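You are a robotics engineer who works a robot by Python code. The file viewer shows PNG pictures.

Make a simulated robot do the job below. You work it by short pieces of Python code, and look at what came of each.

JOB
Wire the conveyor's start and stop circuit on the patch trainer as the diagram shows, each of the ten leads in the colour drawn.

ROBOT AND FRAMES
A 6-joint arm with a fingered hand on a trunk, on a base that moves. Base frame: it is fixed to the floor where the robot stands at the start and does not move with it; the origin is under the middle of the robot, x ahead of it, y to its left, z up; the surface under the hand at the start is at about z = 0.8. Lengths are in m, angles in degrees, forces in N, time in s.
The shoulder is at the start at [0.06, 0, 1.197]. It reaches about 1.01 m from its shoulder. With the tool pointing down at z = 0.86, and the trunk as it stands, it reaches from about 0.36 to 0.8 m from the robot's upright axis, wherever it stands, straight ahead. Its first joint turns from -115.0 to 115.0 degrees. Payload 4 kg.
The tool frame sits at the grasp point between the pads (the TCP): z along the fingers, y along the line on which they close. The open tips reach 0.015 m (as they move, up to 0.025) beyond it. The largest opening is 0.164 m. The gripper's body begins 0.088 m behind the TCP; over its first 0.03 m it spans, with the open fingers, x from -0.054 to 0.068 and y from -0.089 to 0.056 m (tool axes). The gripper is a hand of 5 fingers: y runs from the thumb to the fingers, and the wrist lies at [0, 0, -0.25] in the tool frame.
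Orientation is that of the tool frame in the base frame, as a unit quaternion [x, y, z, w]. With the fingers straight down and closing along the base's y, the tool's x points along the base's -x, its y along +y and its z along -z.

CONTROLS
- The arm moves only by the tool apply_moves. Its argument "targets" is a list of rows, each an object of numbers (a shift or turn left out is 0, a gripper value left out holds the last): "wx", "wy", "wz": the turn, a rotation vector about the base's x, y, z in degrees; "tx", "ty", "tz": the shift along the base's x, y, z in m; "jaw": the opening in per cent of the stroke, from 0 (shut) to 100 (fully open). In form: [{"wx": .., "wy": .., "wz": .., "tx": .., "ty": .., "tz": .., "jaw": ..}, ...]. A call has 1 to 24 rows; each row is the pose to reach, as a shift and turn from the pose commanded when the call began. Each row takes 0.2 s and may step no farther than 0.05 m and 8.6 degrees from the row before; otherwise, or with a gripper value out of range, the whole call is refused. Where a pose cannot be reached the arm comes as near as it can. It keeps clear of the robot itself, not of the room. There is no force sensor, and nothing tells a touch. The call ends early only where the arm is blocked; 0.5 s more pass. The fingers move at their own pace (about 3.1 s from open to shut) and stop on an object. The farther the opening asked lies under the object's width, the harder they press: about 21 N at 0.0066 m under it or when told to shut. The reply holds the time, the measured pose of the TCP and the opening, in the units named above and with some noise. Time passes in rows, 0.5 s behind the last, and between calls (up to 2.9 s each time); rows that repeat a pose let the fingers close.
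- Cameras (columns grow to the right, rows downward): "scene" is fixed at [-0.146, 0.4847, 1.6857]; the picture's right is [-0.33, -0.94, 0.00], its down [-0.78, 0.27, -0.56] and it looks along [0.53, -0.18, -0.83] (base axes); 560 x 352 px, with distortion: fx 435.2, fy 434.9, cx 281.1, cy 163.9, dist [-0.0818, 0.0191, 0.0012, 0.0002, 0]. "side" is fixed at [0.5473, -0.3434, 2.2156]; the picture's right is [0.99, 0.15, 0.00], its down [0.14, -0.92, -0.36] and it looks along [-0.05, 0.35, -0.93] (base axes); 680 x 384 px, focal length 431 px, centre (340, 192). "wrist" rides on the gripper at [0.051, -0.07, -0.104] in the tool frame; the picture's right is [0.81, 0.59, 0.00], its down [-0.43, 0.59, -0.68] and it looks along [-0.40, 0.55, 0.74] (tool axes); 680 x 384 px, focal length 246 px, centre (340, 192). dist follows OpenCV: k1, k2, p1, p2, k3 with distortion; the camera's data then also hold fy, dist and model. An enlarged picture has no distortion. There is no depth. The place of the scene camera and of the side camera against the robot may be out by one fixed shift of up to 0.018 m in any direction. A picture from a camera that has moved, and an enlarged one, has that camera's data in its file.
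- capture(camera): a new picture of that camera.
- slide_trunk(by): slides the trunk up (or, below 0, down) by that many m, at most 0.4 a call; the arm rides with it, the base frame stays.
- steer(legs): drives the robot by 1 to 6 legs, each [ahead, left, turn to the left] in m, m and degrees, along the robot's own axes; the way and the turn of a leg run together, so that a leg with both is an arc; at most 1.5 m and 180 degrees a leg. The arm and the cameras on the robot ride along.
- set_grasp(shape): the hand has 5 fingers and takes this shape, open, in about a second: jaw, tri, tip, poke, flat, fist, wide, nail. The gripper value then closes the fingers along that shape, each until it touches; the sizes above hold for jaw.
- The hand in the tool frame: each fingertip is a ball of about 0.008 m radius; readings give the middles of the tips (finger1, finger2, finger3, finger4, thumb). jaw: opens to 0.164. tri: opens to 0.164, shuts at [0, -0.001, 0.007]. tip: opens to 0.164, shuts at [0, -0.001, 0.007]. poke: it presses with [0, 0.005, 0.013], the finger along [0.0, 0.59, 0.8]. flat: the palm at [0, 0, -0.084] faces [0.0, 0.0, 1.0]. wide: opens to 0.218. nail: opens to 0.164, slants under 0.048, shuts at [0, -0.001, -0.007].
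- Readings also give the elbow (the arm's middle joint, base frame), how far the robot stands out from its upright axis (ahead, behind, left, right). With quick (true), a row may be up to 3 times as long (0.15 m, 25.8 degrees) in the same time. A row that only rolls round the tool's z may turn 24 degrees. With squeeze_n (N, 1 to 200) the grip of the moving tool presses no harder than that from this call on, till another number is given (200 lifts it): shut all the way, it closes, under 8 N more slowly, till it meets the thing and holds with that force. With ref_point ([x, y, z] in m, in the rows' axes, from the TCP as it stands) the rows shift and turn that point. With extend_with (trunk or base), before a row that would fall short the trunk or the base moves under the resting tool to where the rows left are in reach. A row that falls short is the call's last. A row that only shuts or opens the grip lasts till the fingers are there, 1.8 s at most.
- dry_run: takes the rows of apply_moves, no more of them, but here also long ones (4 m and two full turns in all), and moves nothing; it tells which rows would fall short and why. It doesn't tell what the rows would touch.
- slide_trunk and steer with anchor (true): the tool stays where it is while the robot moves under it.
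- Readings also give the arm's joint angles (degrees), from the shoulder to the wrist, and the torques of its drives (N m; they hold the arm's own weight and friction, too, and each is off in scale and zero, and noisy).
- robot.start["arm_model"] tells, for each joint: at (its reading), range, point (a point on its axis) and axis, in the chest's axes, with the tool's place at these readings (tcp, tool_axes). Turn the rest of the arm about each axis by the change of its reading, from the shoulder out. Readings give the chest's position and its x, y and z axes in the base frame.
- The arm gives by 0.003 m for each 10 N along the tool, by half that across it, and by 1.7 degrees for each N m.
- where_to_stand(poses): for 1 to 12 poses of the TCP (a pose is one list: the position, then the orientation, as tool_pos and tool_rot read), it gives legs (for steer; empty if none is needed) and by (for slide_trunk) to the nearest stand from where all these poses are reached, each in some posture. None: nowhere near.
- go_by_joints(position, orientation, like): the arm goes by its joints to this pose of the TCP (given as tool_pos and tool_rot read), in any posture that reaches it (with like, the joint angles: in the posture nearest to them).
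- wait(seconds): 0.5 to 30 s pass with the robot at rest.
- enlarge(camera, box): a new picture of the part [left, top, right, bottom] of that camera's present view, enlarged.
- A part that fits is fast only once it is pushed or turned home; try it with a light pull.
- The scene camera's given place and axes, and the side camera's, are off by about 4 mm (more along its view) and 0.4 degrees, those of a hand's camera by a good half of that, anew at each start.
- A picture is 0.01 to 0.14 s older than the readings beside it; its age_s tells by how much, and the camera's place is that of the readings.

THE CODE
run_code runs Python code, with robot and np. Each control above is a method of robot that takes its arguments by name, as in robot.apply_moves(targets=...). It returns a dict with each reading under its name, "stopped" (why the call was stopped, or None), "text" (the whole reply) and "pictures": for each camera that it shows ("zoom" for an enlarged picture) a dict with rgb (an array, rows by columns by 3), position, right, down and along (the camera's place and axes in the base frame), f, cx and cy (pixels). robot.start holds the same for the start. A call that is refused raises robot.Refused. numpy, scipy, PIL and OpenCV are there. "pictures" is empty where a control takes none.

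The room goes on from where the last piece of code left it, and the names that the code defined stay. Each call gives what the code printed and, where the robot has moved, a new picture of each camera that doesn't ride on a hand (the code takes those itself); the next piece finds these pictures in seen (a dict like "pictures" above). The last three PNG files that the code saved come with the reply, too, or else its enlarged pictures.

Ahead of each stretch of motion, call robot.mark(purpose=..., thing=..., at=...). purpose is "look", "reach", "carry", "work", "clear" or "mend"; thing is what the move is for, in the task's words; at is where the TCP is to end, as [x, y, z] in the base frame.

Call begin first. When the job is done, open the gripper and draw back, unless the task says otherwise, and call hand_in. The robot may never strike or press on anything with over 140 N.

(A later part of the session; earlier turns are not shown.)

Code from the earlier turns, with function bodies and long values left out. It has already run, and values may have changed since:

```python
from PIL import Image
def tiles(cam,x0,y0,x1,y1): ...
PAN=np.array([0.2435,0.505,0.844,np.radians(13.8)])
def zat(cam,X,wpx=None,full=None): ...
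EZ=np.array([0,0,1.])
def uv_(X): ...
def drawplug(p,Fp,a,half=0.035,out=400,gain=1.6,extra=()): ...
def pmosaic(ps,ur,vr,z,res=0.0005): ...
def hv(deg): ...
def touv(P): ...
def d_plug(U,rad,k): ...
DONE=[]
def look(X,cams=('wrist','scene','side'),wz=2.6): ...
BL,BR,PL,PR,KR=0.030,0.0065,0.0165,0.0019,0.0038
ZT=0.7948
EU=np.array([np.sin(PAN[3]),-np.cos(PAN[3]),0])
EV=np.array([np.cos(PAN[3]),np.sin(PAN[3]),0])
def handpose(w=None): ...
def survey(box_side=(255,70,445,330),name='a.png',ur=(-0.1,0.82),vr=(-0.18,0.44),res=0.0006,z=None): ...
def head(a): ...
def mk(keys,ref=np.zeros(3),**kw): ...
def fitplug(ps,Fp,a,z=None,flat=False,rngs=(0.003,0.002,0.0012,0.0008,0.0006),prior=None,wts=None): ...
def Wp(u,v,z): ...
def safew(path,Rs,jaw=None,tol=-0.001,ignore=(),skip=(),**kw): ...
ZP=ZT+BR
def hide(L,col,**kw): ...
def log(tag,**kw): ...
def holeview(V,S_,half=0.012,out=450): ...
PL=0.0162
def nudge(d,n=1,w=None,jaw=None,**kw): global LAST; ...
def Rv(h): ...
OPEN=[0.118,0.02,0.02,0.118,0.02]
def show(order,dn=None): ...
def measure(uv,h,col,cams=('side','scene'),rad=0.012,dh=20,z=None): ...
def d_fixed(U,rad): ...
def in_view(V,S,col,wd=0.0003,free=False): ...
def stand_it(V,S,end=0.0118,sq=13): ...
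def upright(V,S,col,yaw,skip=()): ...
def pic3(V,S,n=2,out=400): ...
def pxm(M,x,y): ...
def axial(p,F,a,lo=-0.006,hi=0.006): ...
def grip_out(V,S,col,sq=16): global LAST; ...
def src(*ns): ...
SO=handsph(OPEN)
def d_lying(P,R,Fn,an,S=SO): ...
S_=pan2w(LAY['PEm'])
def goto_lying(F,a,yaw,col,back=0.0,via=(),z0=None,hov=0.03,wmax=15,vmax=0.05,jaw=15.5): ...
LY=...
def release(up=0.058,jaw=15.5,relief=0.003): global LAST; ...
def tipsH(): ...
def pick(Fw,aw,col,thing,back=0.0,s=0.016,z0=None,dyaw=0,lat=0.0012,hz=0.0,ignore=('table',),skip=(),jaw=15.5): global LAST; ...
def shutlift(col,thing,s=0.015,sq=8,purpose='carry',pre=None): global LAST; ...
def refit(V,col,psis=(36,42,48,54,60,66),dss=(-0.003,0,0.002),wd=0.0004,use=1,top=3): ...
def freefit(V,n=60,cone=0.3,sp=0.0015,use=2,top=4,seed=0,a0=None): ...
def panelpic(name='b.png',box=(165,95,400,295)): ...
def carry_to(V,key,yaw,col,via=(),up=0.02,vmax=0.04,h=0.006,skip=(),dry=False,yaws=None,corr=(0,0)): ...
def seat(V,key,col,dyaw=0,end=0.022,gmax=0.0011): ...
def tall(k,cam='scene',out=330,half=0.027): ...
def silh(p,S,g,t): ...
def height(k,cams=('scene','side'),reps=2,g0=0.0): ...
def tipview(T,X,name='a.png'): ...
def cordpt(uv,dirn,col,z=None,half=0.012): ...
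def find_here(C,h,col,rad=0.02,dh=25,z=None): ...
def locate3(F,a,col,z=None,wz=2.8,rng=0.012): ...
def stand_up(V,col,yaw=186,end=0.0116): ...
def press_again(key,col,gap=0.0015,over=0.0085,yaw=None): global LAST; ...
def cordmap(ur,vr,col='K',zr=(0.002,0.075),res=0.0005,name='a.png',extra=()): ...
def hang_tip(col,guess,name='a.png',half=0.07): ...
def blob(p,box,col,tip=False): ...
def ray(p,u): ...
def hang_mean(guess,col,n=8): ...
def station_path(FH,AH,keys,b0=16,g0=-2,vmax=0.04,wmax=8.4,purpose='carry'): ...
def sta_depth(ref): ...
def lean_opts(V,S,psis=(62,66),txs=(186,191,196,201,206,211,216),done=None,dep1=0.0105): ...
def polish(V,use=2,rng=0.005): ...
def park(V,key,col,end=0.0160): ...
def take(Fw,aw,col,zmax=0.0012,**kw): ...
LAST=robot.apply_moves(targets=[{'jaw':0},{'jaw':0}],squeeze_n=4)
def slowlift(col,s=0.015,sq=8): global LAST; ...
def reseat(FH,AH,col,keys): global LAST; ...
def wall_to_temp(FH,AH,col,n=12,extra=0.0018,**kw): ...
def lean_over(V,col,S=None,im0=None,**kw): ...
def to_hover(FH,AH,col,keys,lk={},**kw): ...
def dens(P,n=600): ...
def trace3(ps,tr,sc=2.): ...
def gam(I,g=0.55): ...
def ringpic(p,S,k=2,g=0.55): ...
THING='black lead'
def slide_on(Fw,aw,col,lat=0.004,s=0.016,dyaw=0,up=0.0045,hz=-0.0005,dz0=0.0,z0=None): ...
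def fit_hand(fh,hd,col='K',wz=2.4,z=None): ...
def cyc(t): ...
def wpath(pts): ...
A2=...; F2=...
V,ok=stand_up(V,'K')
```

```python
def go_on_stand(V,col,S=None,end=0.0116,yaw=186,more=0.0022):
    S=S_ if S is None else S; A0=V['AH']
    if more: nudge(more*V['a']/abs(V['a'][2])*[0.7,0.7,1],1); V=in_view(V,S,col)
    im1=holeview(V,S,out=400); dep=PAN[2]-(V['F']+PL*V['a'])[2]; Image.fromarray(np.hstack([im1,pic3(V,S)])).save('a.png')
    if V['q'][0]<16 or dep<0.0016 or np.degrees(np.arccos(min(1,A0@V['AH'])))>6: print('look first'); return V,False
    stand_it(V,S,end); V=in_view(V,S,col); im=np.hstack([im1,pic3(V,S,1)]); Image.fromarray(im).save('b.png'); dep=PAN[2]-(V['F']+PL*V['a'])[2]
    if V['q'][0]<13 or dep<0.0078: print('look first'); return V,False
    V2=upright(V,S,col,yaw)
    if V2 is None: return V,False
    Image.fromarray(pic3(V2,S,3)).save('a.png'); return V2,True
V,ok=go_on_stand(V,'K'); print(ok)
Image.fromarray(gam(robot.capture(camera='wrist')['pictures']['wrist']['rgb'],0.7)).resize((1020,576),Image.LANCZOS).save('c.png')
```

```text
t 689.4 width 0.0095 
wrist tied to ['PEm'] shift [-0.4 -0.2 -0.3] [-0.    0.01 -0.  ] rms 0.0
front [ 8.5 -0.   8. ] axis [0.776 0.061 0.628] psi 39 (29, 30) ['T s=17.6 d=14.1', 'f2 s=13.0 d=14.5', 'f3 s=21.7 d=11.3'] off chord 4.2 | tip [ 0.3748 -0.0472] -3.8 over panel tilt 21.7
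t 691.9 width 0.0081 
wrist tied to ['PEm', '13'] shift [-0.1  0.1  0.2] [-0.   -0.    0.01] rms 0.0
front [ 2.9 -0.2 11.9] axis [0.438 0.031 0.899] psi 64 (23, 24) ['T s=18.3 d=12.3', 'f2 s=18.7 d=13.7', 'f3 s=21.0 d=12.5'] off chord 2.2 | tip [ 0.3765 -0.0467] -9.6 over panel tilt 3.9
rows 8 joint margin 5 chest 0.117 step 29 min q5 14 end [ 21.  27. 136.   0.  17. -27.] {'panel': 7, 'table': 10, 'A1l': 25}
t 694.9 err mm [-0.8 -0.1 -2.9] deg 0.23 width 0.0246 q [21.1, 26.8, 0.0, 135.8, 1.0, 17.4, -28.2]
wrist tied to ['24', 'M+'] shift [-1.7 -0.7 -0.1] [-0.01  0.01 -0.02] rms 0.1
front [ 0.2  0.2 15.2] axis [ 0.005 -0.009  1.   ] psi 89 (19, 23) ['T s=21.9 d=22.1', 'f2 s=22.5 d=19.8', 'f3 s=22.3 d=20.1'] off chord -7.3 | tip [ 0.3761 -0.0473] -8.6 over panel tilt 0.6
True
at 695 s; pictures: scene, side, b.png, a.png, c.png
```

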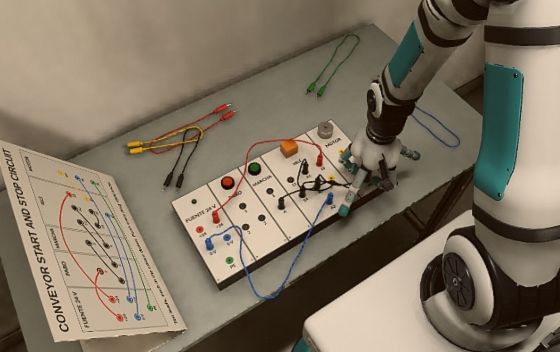

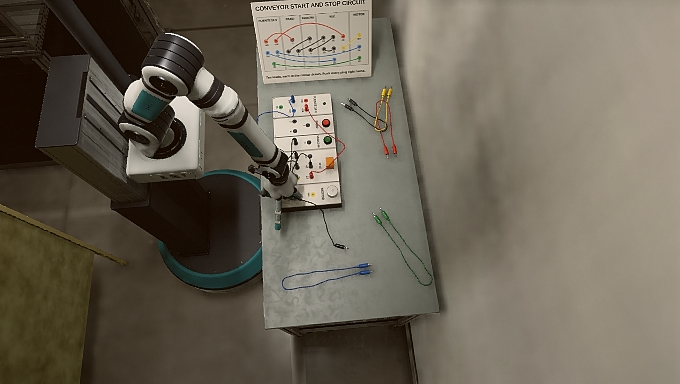

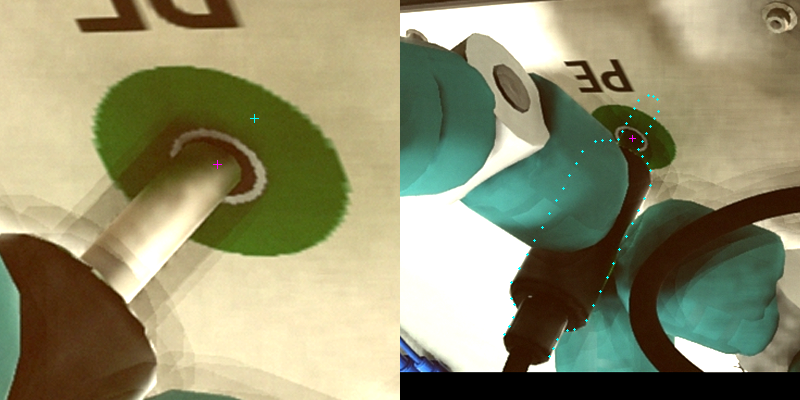

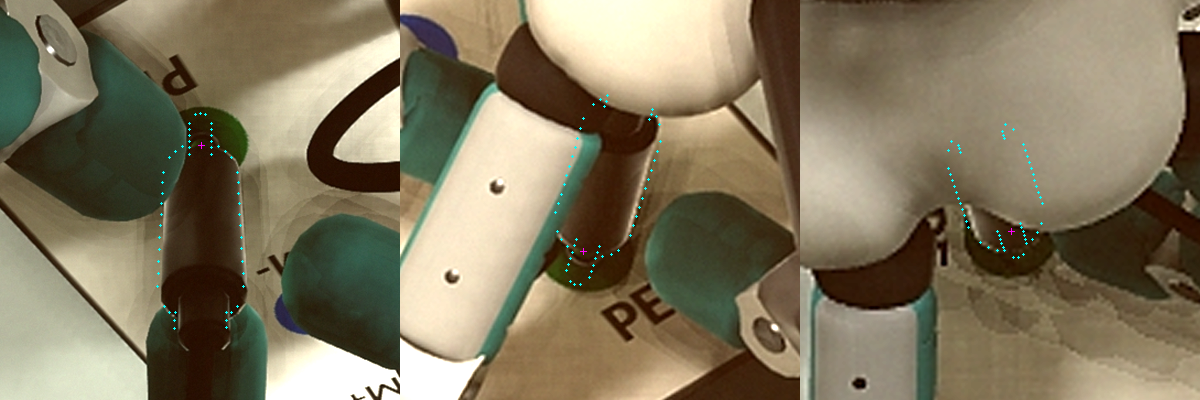

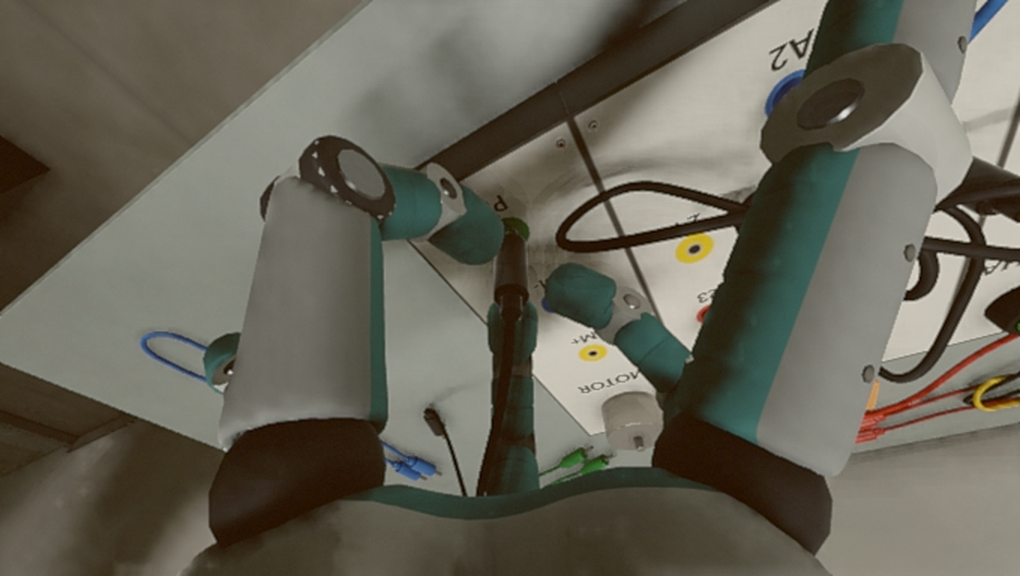

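```python
import itertools
for order in (['3','2l','13','2r'],['3','2l','2r','13'],['13','2r','3','2l'],['2r','13','3','2l']):
    print(order); show(order+['1','+24l','0Vr','PEf']); print()
```

```text
['3', '2l', '13', '2r']
3 96-96(3@96) 210-210(2@210) 252-270(16@258)
2l 81-150(18@138) 174-174(3@174) 210-213(6@213) 237-243(6@240) 297-330(12@315) 354-357(6@357)
13 153-156(3@156)
2r 30-33(3@33) 147-153(5@150) 183-186(5@186)
1 105-114(7@108) 138-138(2@138) 327-330(3@327)
+24l 0-0(2@0) 81-99(7@90) 153-156(3@156) 210-216(8@213) 297-300(3@300) 354-357(8@357)
0Vr 168-168(3@168)
PEf 42-48(5@45) 72-72(3@72) 96-102(5@99) 138-150(5@144) 258-264(5@261) 288-288(3@288) 312-318(5@315)

['3', '2l', '2r', '13']
3 96-96(3@96) 210-210(2@210) 252-270(16@258)
2l 81-150(18@138) 174-174(3@174) 210-213(6@213) 237-243(6@240) 297-330(12@315) 354-357(6@357)
2r 3-9(9@6) 30-33(3@33) 147-153(5@150) 183-186(5@186)
13 153-156(3@156)
1 105-114(7@108) 138-138(2@138) 327-330(3@327)
+24l 0-0(2@0) 81-99(7@90) 153-156(3@156) 210-216(8@213) 297-300(3@300) 354-357(8@357)
0Vr 168-168(3@168)
PEf 42-48(5@45) 72-72(3@72) 96-102(5@99) 138-150(5@144) 258-264(5@261) 288-288(3@288) 312-318(5@315)

['13', '2r', '3', '2l']
13 153-156(3@156) 234-237(4@237) 297-300(3@300)
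2r 27-33(5@30) 99-105(5@102) 147-153(5@150) 171-186(16@180) 210-210(5@210) 234-249(11@237) 315-330(16@324)
3 96-96(3@96) 210-210(2@210) 252-252(4@252)
2l 81-99(7@90) 174-174(3@174) 210-213(6@213) 237-243(4@237) 297-330(11@315) 354-357(6@357)
1 105-114(7@108) 138-138(2@138) 327-330(3@327)
+24l 0-0(2@0) 81-99(7@90) 153-156(3@156) 210-216(8@213) 297-300(3@300) 354-357(8@357)
0Vr 168-168(3@168)
PEf 42-48(5@45) 72-72(3@72) 96-102(5@99) 138-150(5@144) 258-264(5@261) 288-288(3@288) 312-318(5@315)

['2r', '13', '3', '2l']
2r 3-9(9@6) 27-33(5@30) 99-105(5@102) 147-153(5@150) 171-186(16@180) 210-249(20@222) 315-330(16@324)
13 153-156(3@156) 234-237(4@237) 297-300(3@300)
3 96-96(3@96) 210-210(2@210) 252-252(4@252)
2l 81-99(7@90) 174-174(3@174) 210-213(6@213) 237-243(4@237) 297-330(11@315) 354-357(6@357)
1 105-114(7@108) 138-138(2@138) 327-330(3@327)
+24l 0-0(2@0) 81-99(7@90) 153-156(3@156) 210-216(8@213) 297-300(3@300) 354-357(8@357)
0Vr 168-168(3@168)
PEf 42-48(5@45) 72-72(3@72) 96-102(5@99) 138-150(5@144) 258-264(5@261) 288-288(3@288) 312-318(5@315)
at 695 s; pictures: none, as the robot has not moved
```

```python
V=grip_out(V,S_,'K'); im=pic3(V,S_); Image.fromarray(im).save('b.png')
if V['q'][0]>=16 and abs(V['FH'][2]-0.0195)<0.004:
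    V=carry_to(V,'M+',200,'K',up=0.008)
```

```text
centre [0.4 0.2 4. ]
shut 696.9 0.0065
t 698.4 width 0.0058 
wrist tied to ['PEm', '24'] shift [-0.2  0.1 -1. ] [-0.01  0.01  0.01] rms 0.1
front [-0.3  0.2 21.1] axis [0.04  0.033 0.999] psi 87 ((19, 23), 'axial 0.2 3.7') ['T s=28.6 d=10.1', 'f2 s=27.9 d=11.9', 'f3 s=28.3 d=12.8'] off chord -1.4 | tip [ 0.3752 -0.0452] 7.0 over panel tilt 3.2
rows 6 joint margin 13 chest 0.141 step 5 min q5 22 end [ 16.  32. 120.   0.  28. -37.] {'motor': 29, 'A2': 12, 'A1l': 19}
t 700.6 err mm [ 0.3 -1.3 -0.9] deg 0.43 width 0.006 q [16.4, 31.4, 0.0, 120.6, -0.2, 28.3, -36.5]
wrist tied to ['M-', '24', 'M+'] shift [ 0.1 -1.  -0.1] [-0.01  0.01 -0.01] rms 0.1
front [-0.3 -0.4 19. ] axis [0.052 0.031 0.998] psi 87 ((24, 25), 'axial -0.4 4.2') ['T s=26.2 d=11.2', 'f2 s=25.3 d=12.0', 'f3 s=26.3 d=13.1'] off chord -1.4 | tip [0.3752 0.0456] 6.1 over panel tilt 3.3
tip off the hole [-0.7 -1.5  6.1]
at 701 s; pictures: scene, side, b.png, a.png
```

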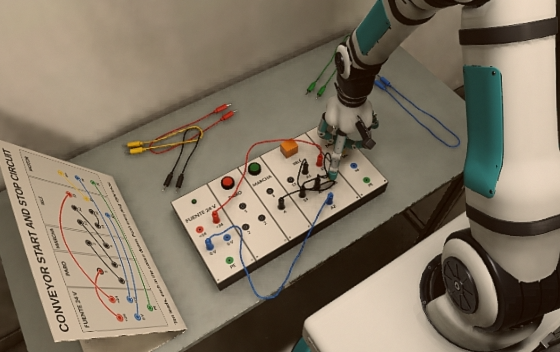

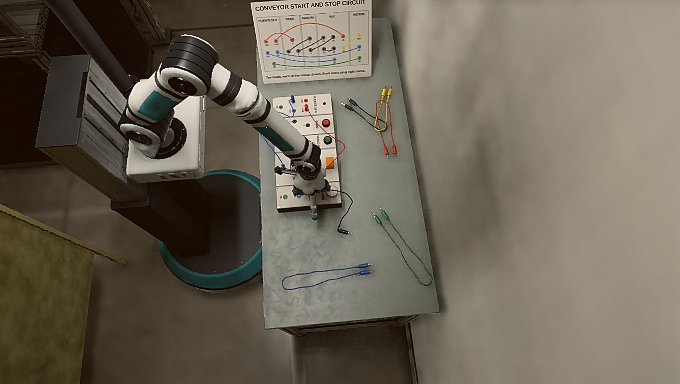

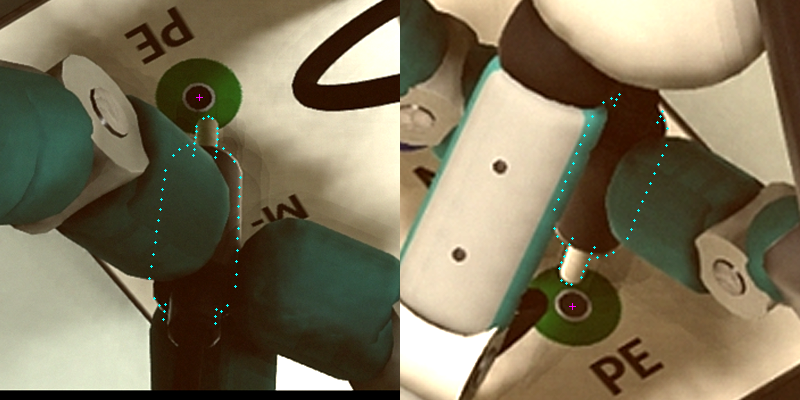

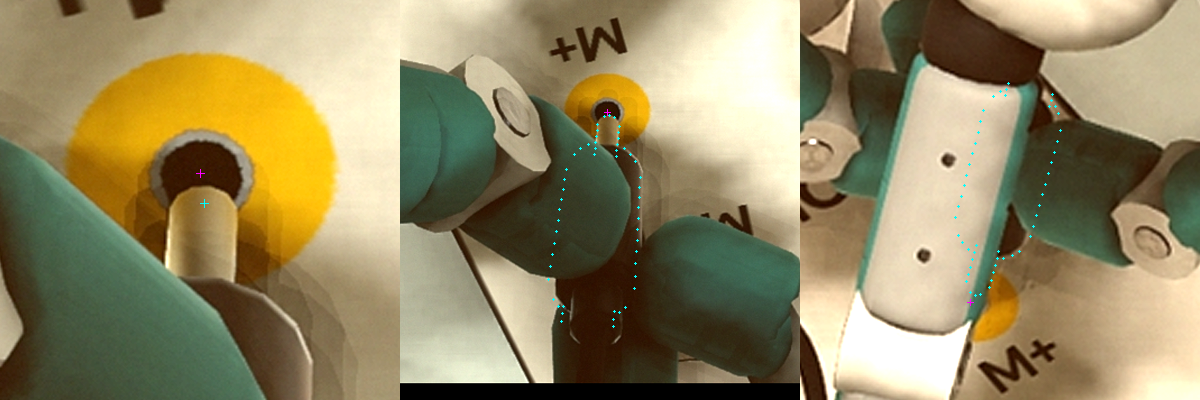

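```python
gapM=park(V,'M+','K'); print(gapM)
Image.fromarray(pmosaic(tiles('side',270,160,445,330),(0.30,0.80),(-0.14,0.42),ZT+0.004,0.0006)).save('a.png')
panelpic('b.png',(290,50,470,210))
Image.fromarray(gam(robot.capture(camera='wrist')['pictures']['wrist']['rgb'],0.7)).resize((1020,576),Image.LANCZOS).save('c.png')
```

```text
t 703.2 width 0.006 
wrist tied to ['M-', '24'] shift [-1.4  0.6  0.6] [ 0.02  0.01 -0.03] rms 0.2
front [-0.8 -1.  18.1] axis [-0.001 -0.002  1.   ] psi 90 (19, 19) ['T s=24.6 d=10.1', 'f2 s=25.6 d=11.7', 'f3 s=25.4 d=13.2'] off chord -2.3 | tip [0.376  0.0471] -11.2 over panel tilt 0.5
gap under the body 5.0 mm, hand over panel 23.0
t 704.9 width 0.026
0.004969478190241738
Traceback (most recent call last):
  File "code333", line 2, in <module>
    Image.fromarray(pmosaic(tiles('side',270,160,445,330),(0.30,0.80),(-0.14,0.42),ZT+0.004,0.0006)).save('a.png')
                            ~~~~~^^^^^^^^^^^^^^^^^^^^^^^^
  File "code7", line 17, in tiles
    out.append(zoom(cam,[int(x),int(y),int(x)+W,int(y)+H]))
               ~~~~^^^^^^^^^^^^^^^^^^^^^^^^^^^^^^^^^^^^^^^
  File "code2", line 3, in zoom
    z=robot.enlarge(camera=cam,box=box)['pictures']['zoom']
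      ~~~~~~~~~~~~~^^^^^^^^^^^^^^^^^^^^
Refused: 392 is not a number from 0 to 384
at 706 s; pictures: scene, side, 3177_zoom.png, 3178_zoom.png, 3179_zoom.png
```

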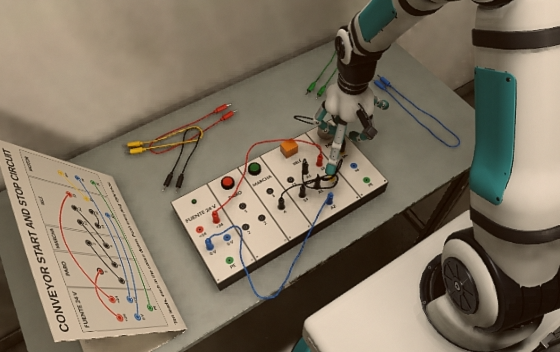

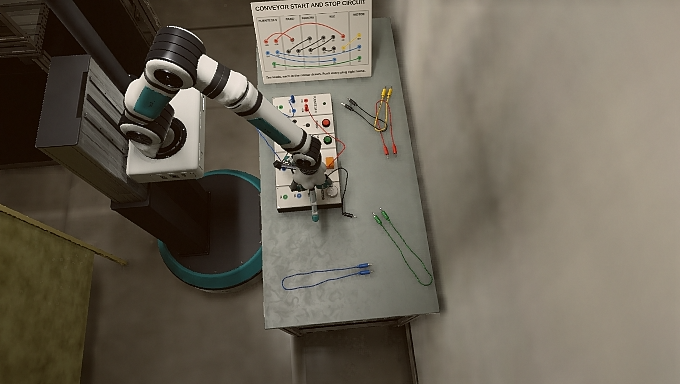

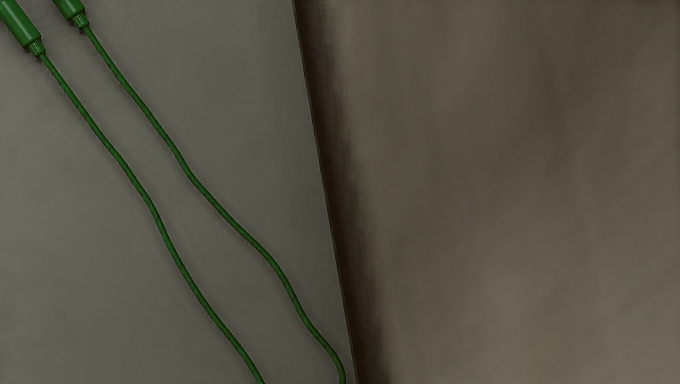

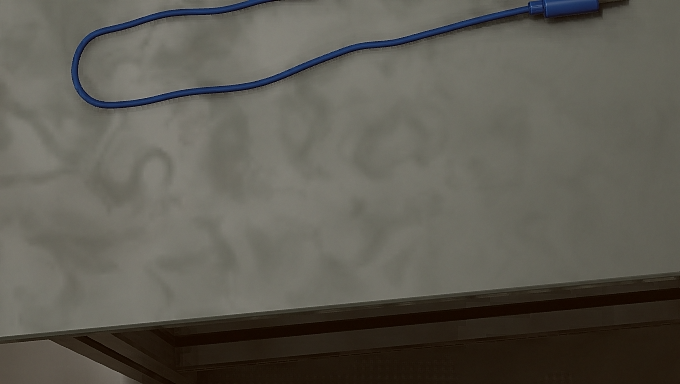

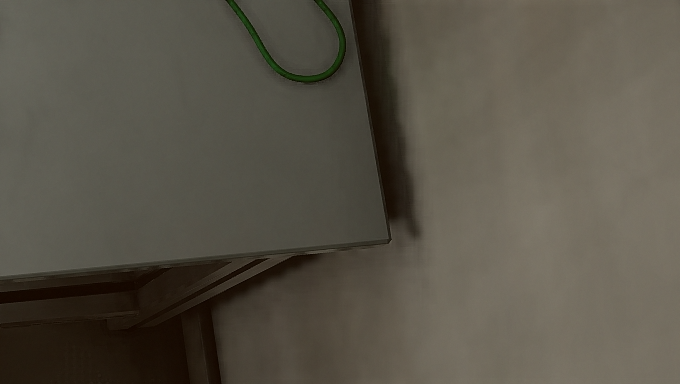

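```python
ts=survey(ur=(0.15,0.75),vr=(-0.1,0.42),res=0.0005)
panelpic('b.png',(260,80,400,200))
Image.fromarray(gam(robot.capture(camera='wrist')['pictures']['wrist']['rgb'],0.7)).resize((1020,576),Image.LANCZOS).save('c.png')
```

```text
at 706 s; pictures: a.png, b.png, c.png
```

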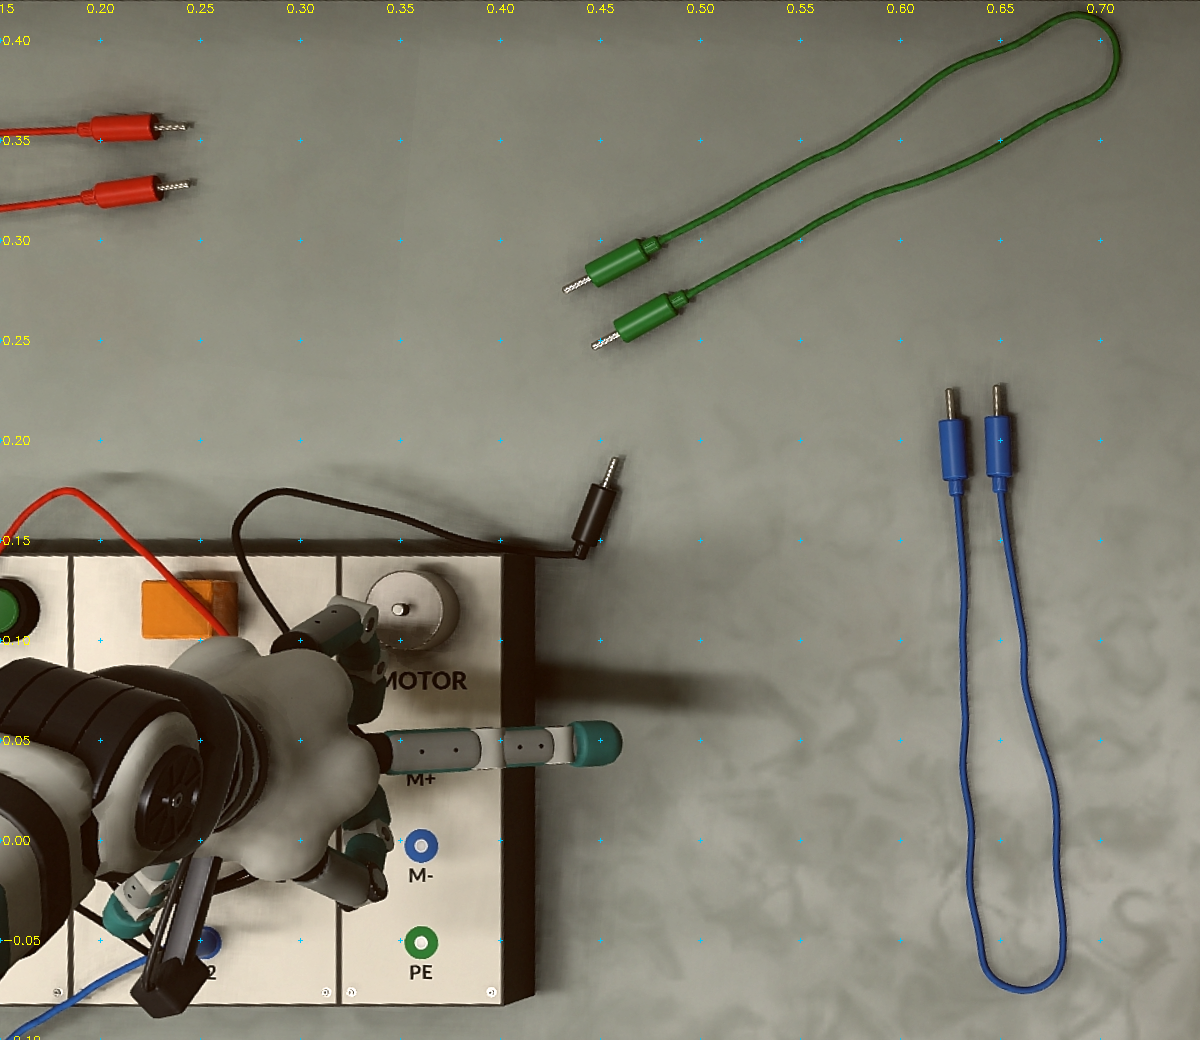

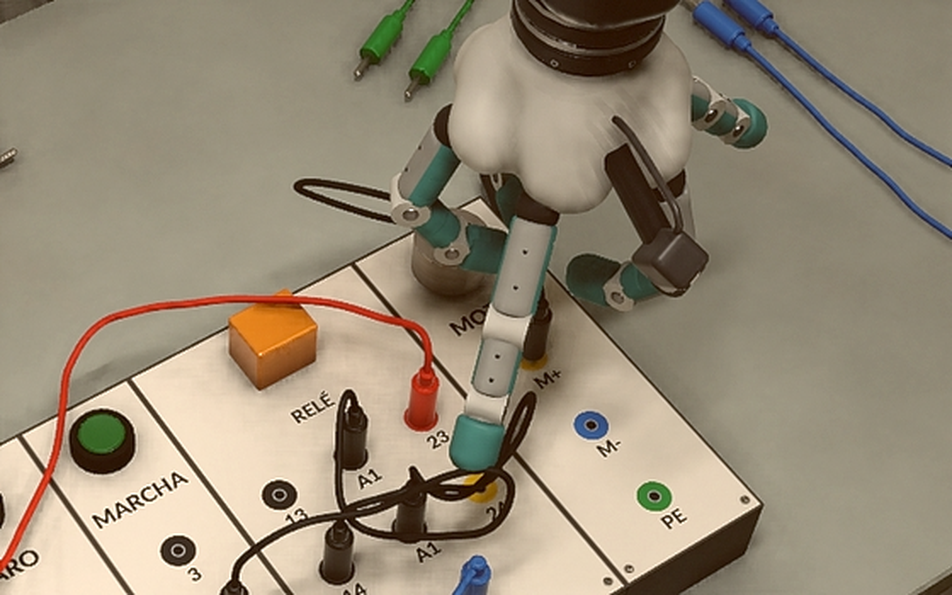

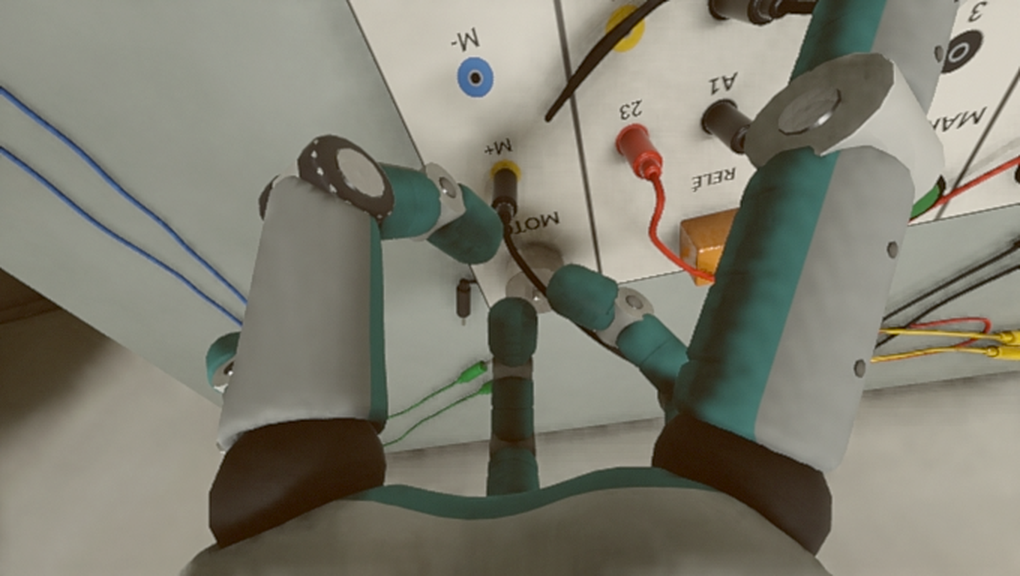

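```python
F,a,im=measure((0.448,0.163),72,'K'); Image.fromarray(im).save('a.png')
LY.pop('Kc2',None); LY['Kc1']=(tuple(uv_(F)[:2]),head(a)); LY['Bb1']=((0.626,0.211),92); LY['Bb2']=((0.649,0.212),91)
def room2(F,a,yaw,lat,s=0.016,z0=None,S=SO,skip=()):
    z0=ZT if z0 is None else z0; Rp=Rv(yaw); P0=F-s*a+lat*Rp[:,1]; P0[2]=z0; X=S[:,:3]@Rp.T+P0; U=touv(X); d=d_fixed(U,S[:,3]); o={k:v.min() for k,v in d.items() if k!='table'}
    for k in DONE: o[k]=d_plug(U,S[:,3],k).min()
    for k,(uv,h) in LY.items():
        if k not in skip: o[k]=d_lying(P0,Rp,Wp(uv[0],uv[1],ZP),hv(h),S)
    return {k:round(float(v)*1000,1) for k,v in o.items() if v<0.012},np.round(S[d['panel'].argmin(),:3]*1000)
for yaw in (84,88,92,96,100,104):
    for lat in (0.002,0.007): print(yaw,lat,room2(F,a,yaw,lat,0.016))
```

```text
plug [0.4541 0.1755] heading 66 (26, 43) [0.92, 0.59] 1
84 0.002 ({'panel': -23.5, 'G1': 5.9, 'Kc1': -0.3}, array([-112.,  -36.,  -12.]))
84 0.007 ({'panel': -18.6, 'G1': 1.5, 'Kc1': -0.6}, array([-112.,  -36.,  -12.]))
88 0.002 ({'panel': -15.9, 'Kc1': -1.4}, array([-112.,  -36.,  -12.]))
88 0.007 ({'panel': -10.9, 'G1': 9.2, 'Kc1': -1.0}, array([-112.,  -36.,  -12.]))
92 0.002 ({'panel': -8.1, 'Kc1': -2.4}, array([-112.,  -36.,  -12.]))
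92 0.007 ({'panel': -3.1, 'Kc1': -1.5}, array([-112.,  -36.,  -12.]))
96 0.002 ({'panel': -0.2, 'Kc1': -3.4}, array([-112.,  -36.,  -12.]))
96 0.007 ({'panel': 3.2, 'Kc1': -2.1}, array([ -0., -62., -38.]))
100 0.002 ({'motor': 9.5, 'panel': -1.5, 'Kc1': -4.3}, array([ -0., -62., -38.]))
100 0.007 ({'panel': -0.6, 'Kc1': -2.7}, array([ -0., -62., -38.]))
104 0.002 ({'motor': 6.3, 'panel': -5.6, 'Kc1': -5.1}, array([ -0., -62., -38.]))
104 0.007 ({'motor': 9.2, 'panel': -4.4, 'Kc1': -3.4}, array([ -0., -62., -38.]))
at 706 s; pictures: a.png
```

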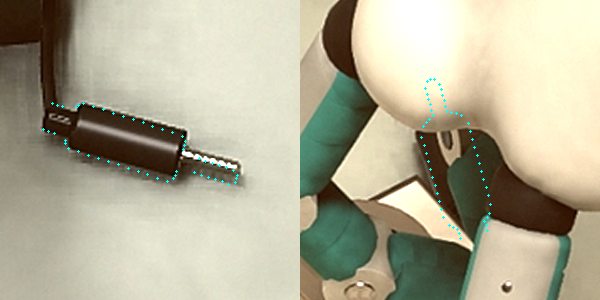

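```python
Fw,aw=goto_lying(F+0.008*EU,a,96,'K',via=[(0.382,0.05,PAN[2]+0.10,195),(0.43,0.10,PAN[2]+0.11,150),(0.46,0.15,PAN[2]+0.085,108)],hov=0.048)
F,a,im=measure(uv_(F-0.015*a)[:2],70,'K',rad=0.03); Image.fromarray(im).save('b.png')
Image.fromarray(gam(robot.capture(camera='wrist')['pictures']['wrist']['rgb'],0.7)).resize((1020,576),Image.LANCZOS).save('c.png')
```

```text
rows 11 joint margin 26 chest 0.194 step 14 min q5 34 end [21. 50. 92.  0. 38. 63.] {'motor': 20, 'panel': 13}
t 709.7 err mm [-0.5 -0.5  1. ] deg 0.25 width 0.026 q [20.9, 49.3, 0.0, 92.4, 0.1, 38.1, 62.6]
wrist [0.4582 0.177 ] heading 60 (15, 18) axial 0.0 (2.3) against the start value, mm [-3.9  1.5 -0. ]
plug [0.4497 0.1778] heading 77 (11, 17) [0.64, 0.65] 1
at 710 s; pictures: scene, side, a.png, b.png, c.png
```

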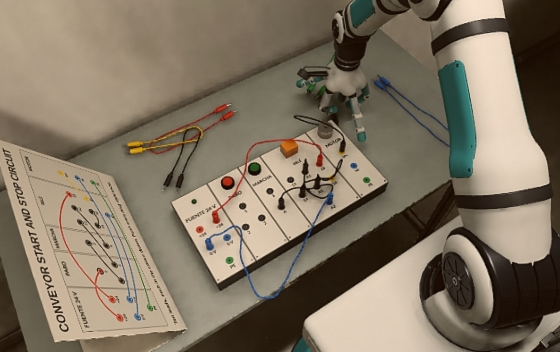

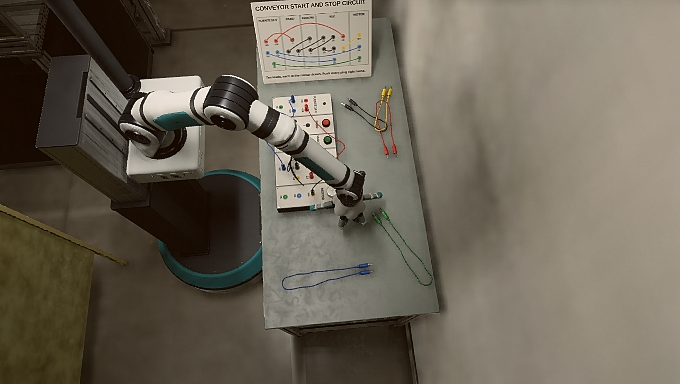

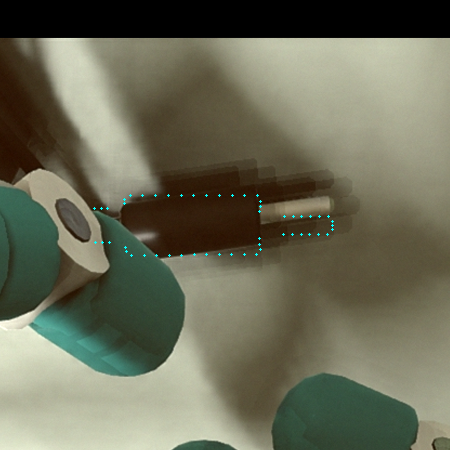

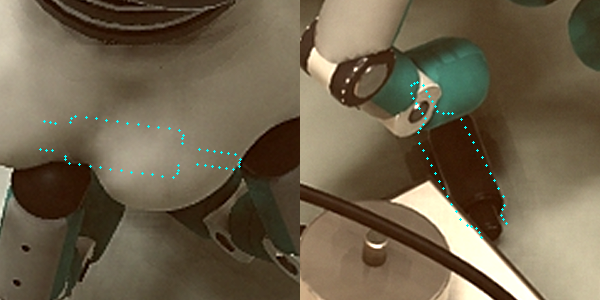

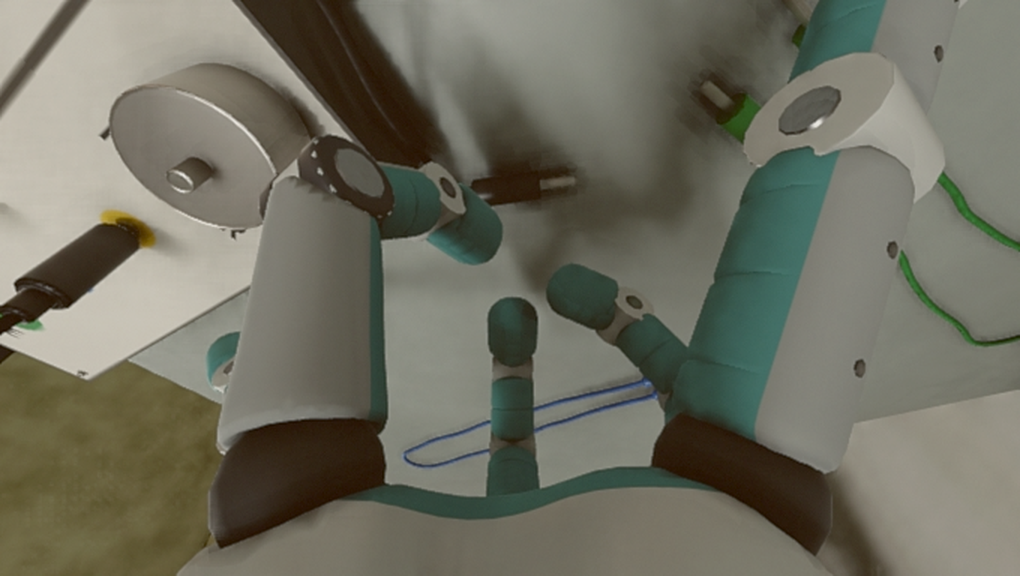

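```python
def locate4(F,a,col,z=None,dhs=(-8,-4,0,4,8),lats=(-0.003,0,0.003),wz=2.8,cams=('wrist',)):
    z=ZT+BR if z is None else z; L=hide(look(F-0.012*a,cams,wz=wz),col); out=[]; C=F-0.015*a; C[2]=z
    for dh in dhs:
        for l in lats:
            a1=hv(head(a)+dh); F1,a1,q=fitplug(L,C+0.015*a1+l*hv(head(a)+90),a1,flat=True,z=z,rngs=(0.0015,0.001,0.0006)); d,s=axial(L[0],F1,a1,-0.005,0.005); out.append((q[0]+2*s,F1+d*a1,a1,q,s))
    o=max(out,key=lambda x:x[0]); ph,R=handpose(); print(np.round(uv_(o[1])[:2],4),'heading %.0f'%head(o[2]),o[3],round(o[4],1),'in hand',np.round(R.T@(o[1]-ph)*1000,1),np.round(R.T@o[2],2))
    Image.fromarray(np.hstack([gam(drawplug(p,o[1],o[2],0.045,450,1.8),0.8) for p in L])).save('a.png'); return o[1],o[2]
Fw,aw=locate4(Wp(0.455,0.177,ZP),hv(68),'K')
for yaw in (92,94,96,98):
    for lat in (0.006,0.008,0.011): print(yaw,lat,room2(Fw,aw,yaw,lat,0.015))
```

```text
[0.4558 0.178 ] heading 69 (25, 25) 2.4 in hand [17.4 -0.5 45.1] [0.89 0.45 0.  ]
92 0.006 ({'panel': -1.1, 'Kc1': -2.1}, array([-112.,  -36.,  -12.]))
92 0.008 ({'panel': 0.9, 'Kc1': -3.9}, array([-112.,  -36.,  -12.]))
92 0.011 ({'panel': 3.9, 'G1': 9.6, 'Kc1': -6.6}, array([-112.,  -36.,  -12.]))
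94 0.006 ({'panel': 2.9, 'Kc1': -2.4}, array([-112.,  -36.,  -12.]))
94 0.008 ({'panel': 4.9, 'Kc1': -4.1}, array([-112.,  -36.,  -12.]))
94 0.011 ({'panel': 7.8, 'Kc1': -6.8}, array([-112.,  -36.,  -12.]))
96 0.006 ({'panel': 6.2, 'Kc1': -2.7}, array([ -0., -62., -38.]))
96 0.008 ({'panel': 6.4, 'Kc1': -4.4}, array([ -0., -62., -38.]))
96 0.011 ({'panel': 6.7, 'Kc1': -7.0}, array([ -0., -62., -38.]))
98 0.006 ({'panel': 4.2, 'Kc1': -3.0}, array([ -0., -62., -38.]))
98 0.008 ({'panel': 4.5, 'Kc1': -4.7}, array([ -0., -62., -38.]))
98 0.011 ({'panel': 4.9, 'Kc1': -7.2}, array([ -0., -62., -38.]))
at 710 s; pictures: a.png
```

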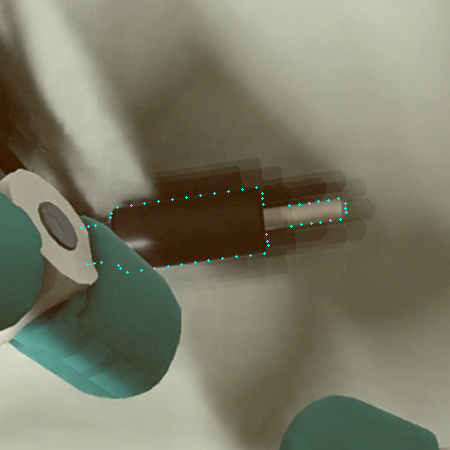

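```python
def descend(Fw,aw,yaw,lat,s=0.016,hz=-0.001,jaw=15.5,z0=None,skip=()):
    z0=ZT if z0 is None else z0; Rp=Rv(yaw); P0=Fw-s*aw+lat*Rp[:,1]; P0[2]=z0+hz; robot.mark(purpose='reach',thing=THING,at=list(map(float,P0))); tq=LAST['joint torques']
    ok=safew(mk([(P0+0.026*EZ,Rp),(P0+0.012*EZ,Rp),(P0,Rp)] if handpose()[0][2]-z0>0.036 else [(P0+0.013*EZ,Rp),(P0,Rp)],vmax=0.012,wmax=5,vend=0.25),OPEN,jaw=jaw,tol=-0.001,ignore=('table',),skip=skip)
    ph,R=handpose(); print('hand over surface %.1f'%((ph[2]-z0)*1000),np.round((ph-P0)*1000,1),'torques',tq[1:4],LAST['joint torques'][1:4]); return ok
if descend(Fw,aw,95,0.006,jaw=18):
    Fw,aw=locate4(Fw,aw,'K')
```

```text
rows 7 joint margin 43 chest 0.300 step 1 min q5 35 end [21. 57. 89.  0. 35. 64.] {'motor': 17, 'panel': 4, 'table': -5}
t 711.3 err mm [ 0.4 -0.5  2.4] deg 0.24 width 0.0299 q [20.6, 55.9, 0.0, 89.2, 0.0, 34.9, 64.3]
hand over surface 1.3 [-0.4  2.   2.3] torques [-25.54, -1.25, -5.03] [-22.99, -0.51, -4.18]
[0.456  0.1774] heading 69 (23, 26) 4.6 in hand [13.5  3.1 -5.2] [ 0.9   0.44 -0.  ]
at 712 s; pictures: scene, side, a.png
```

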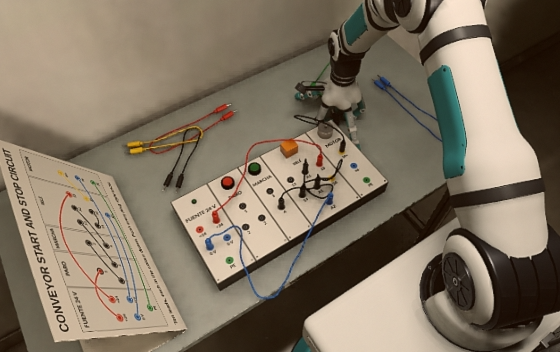

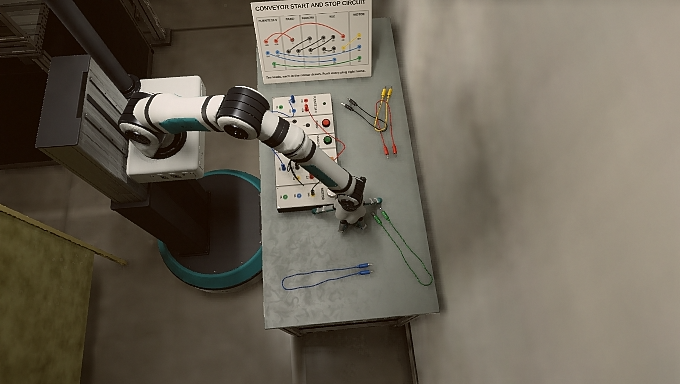

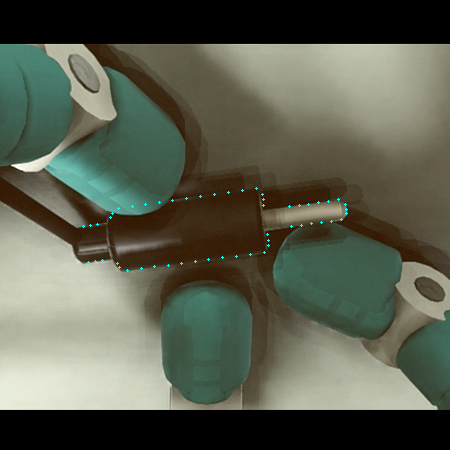

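```python
ph,R=handpose()
FH,AH,im=shutlift('K',THING,0.017,pre=-0.0025*R[:,0]+0.0015*R[:,1]+0.0005*EZ); Image.fromarray(gam(im,0.8)).save('a.png')
Image.fromarray(gam(robot.capture(camera='wrist')['pictures']['wrist']['rgb'],0.7)).resize((1020,576),Image.LANCZOS).save('b.png')
```

```text
shut 0.0293 712.4
look first
at 714 s; pictures: scene, side, a.png, b.png
```

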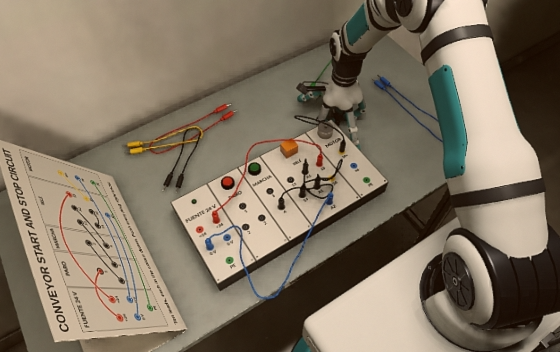

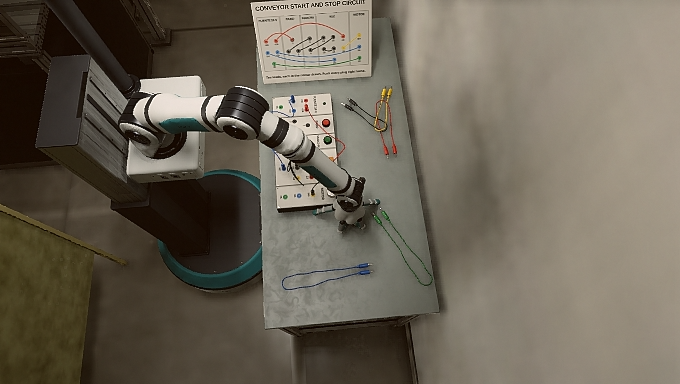

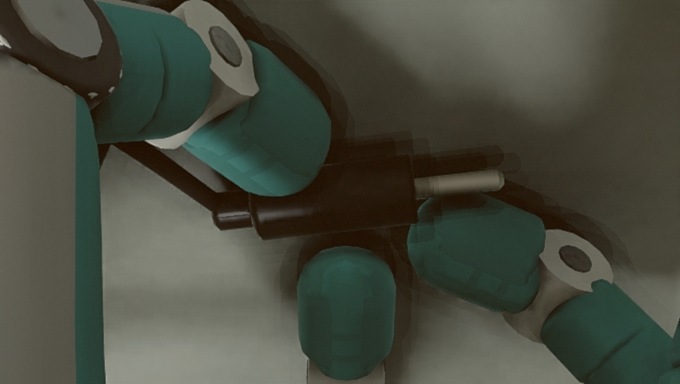

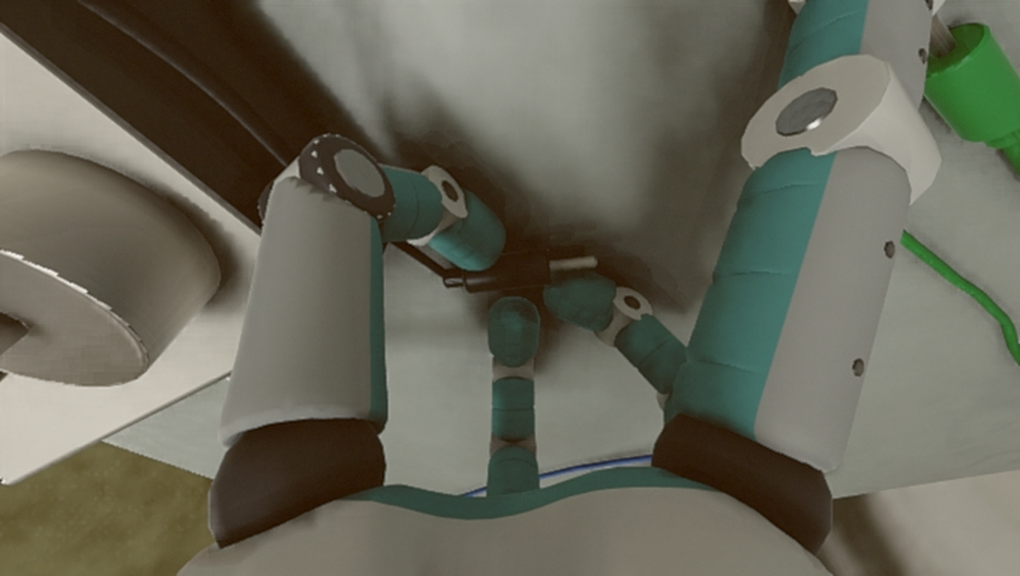

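```python
LAST=robot.apply_moves(targets=[{'jaw':0}],squeeze_n=4); print(LAST['gripper_width'],LAST['clock']); log('shut')
ph,R=handpose(); print('hand over surface %.1f'%((ph[2]-ZT)*1000))
Fw,aw=locate4(ph+0.016*hv(86),hv(86),'K',dhs=(-12,-6,0,6,10))
```

```text
0.0245 714.7
shut tips R [112.6  18.8  19.2 112.8  18.6] z [-6.  -9.  -9.2 -4.8 -9. ] az [ -18.   56.  126. -162.  -90.] tq [0.28, -22.38, -1.16, -3.58, -0.15, -0.06, 0.01]
hand over surface 1.3
[0.4592 0.1749] heading 70 (26, 29) 5.0 in hand [14.1  3.4 -5.3] [ 0.91  0.42 -0.  ]
at 715 s; pictures: scene, side, a.png
```

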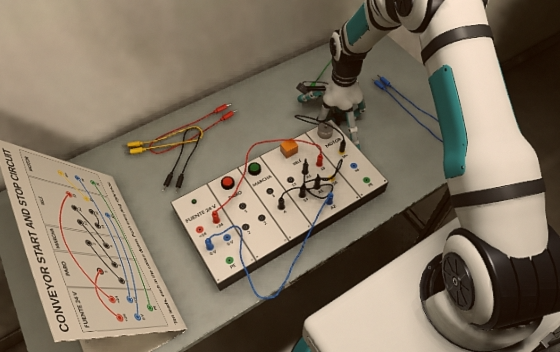

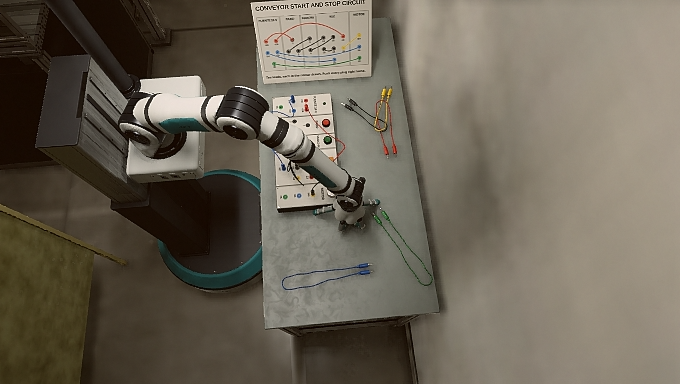

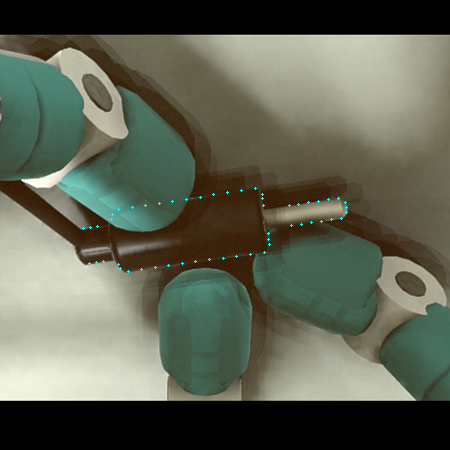

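```python
LAST=robot.apply_moves(targets=[{'tz':0.0013,'jaw':0}]*2,squeeze_n=6); print(LAST['gripper_width'],LAST['clock']); log('shut')
ph,R=handpose(); print('hand over surface %.1f'%((ph[2]-ZT)*1000))
Fw,aw=locate4(ph+0.016*hv(86),hv(86),'K',dhs=(-12,-6,0,6,10))
```

```text
0.0201 715.6
shut tips R [110.4  15.9  14.9 110.9  14.7] z [ -3.9  -8.6 -10.1  -4.7 -10.3] az [ -18.   56.  128. -162.  -94.] tq [1.1, -23.28, -0.83, -3.36, -0.09, -0.39, 0.03]
hand over surface 2.2
[0.4556 0.1725] heading 86 (19, 21) 3.4 in hand [11.2  0.2 -4.3] [0.99 0.14 0.  ]
at 716 s; pictures: scene, side, a.png
```

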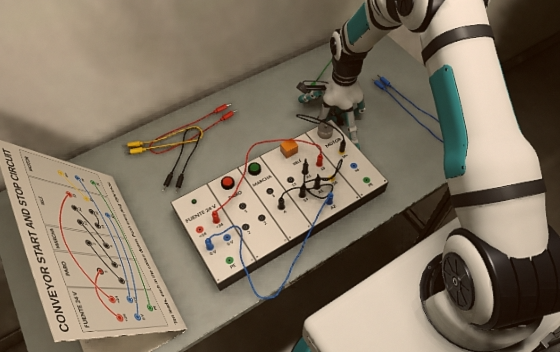

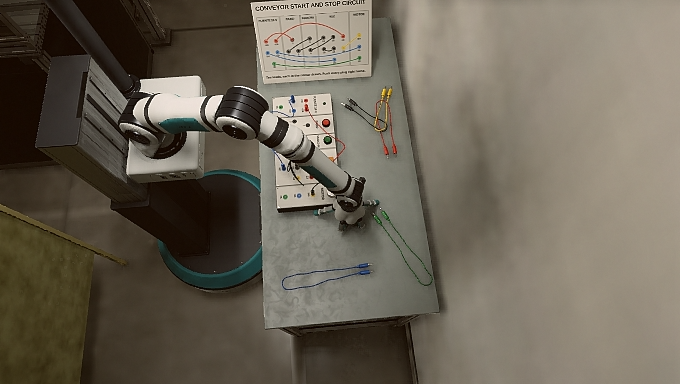

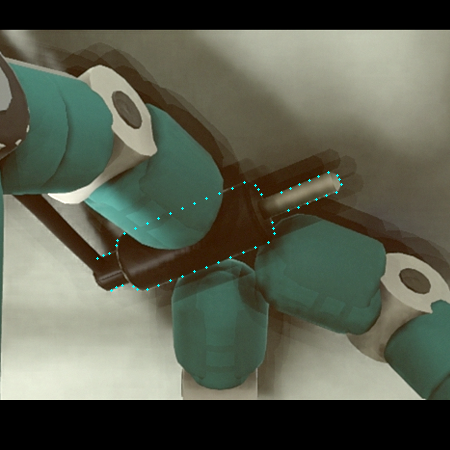

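```python
Fw,aw=locate4(Fw,aw,'K',dhs=(-4,0,4,8),lats=(-0.0015,0,0.0015))
ph,R=handpose(); print(np.round(uv_(ph),4),head(R[:,0]),'hand over surface %.1f'%((ph[2]-ZT)*1000))
for dx,dy,yw in ((-4.5,0,95),(-4.5,3,92),(-4.5,5,91),(-4.5,6,90)):
    P=ph+R@np.array([dx,dy,0])/1000; print(dx,dy,yw,room2(P,hv(yw),yw,0,0,skip=('Kc1',)))
```

```text
[0.4556 0.1725] heading 86 (29, 31) 3.4 in hand [11.3  0.2 -4.3] [0.99 0.15 0.  ]
[0.4564 0.1613 0.7976] 94.82581296304116 hand over surface 2.2
-4.5 0 95 ({'panel': -0.6}, array([ -0., -62., -38.]))
-4.5 3 92 ({'panel': 2.1}, array([-112.,  -36.,  -12.]))
-4.5 5 91 ({'panel': 2.2, 'G1': 10.2}, array([-112.,  -36.,  -12.]))
-4.5 6 90 ({'panel': 1.2, 'G1': 7.4}, array([-112.,  -36.,  -12.]))
at 716 s; pictures: a.png
```

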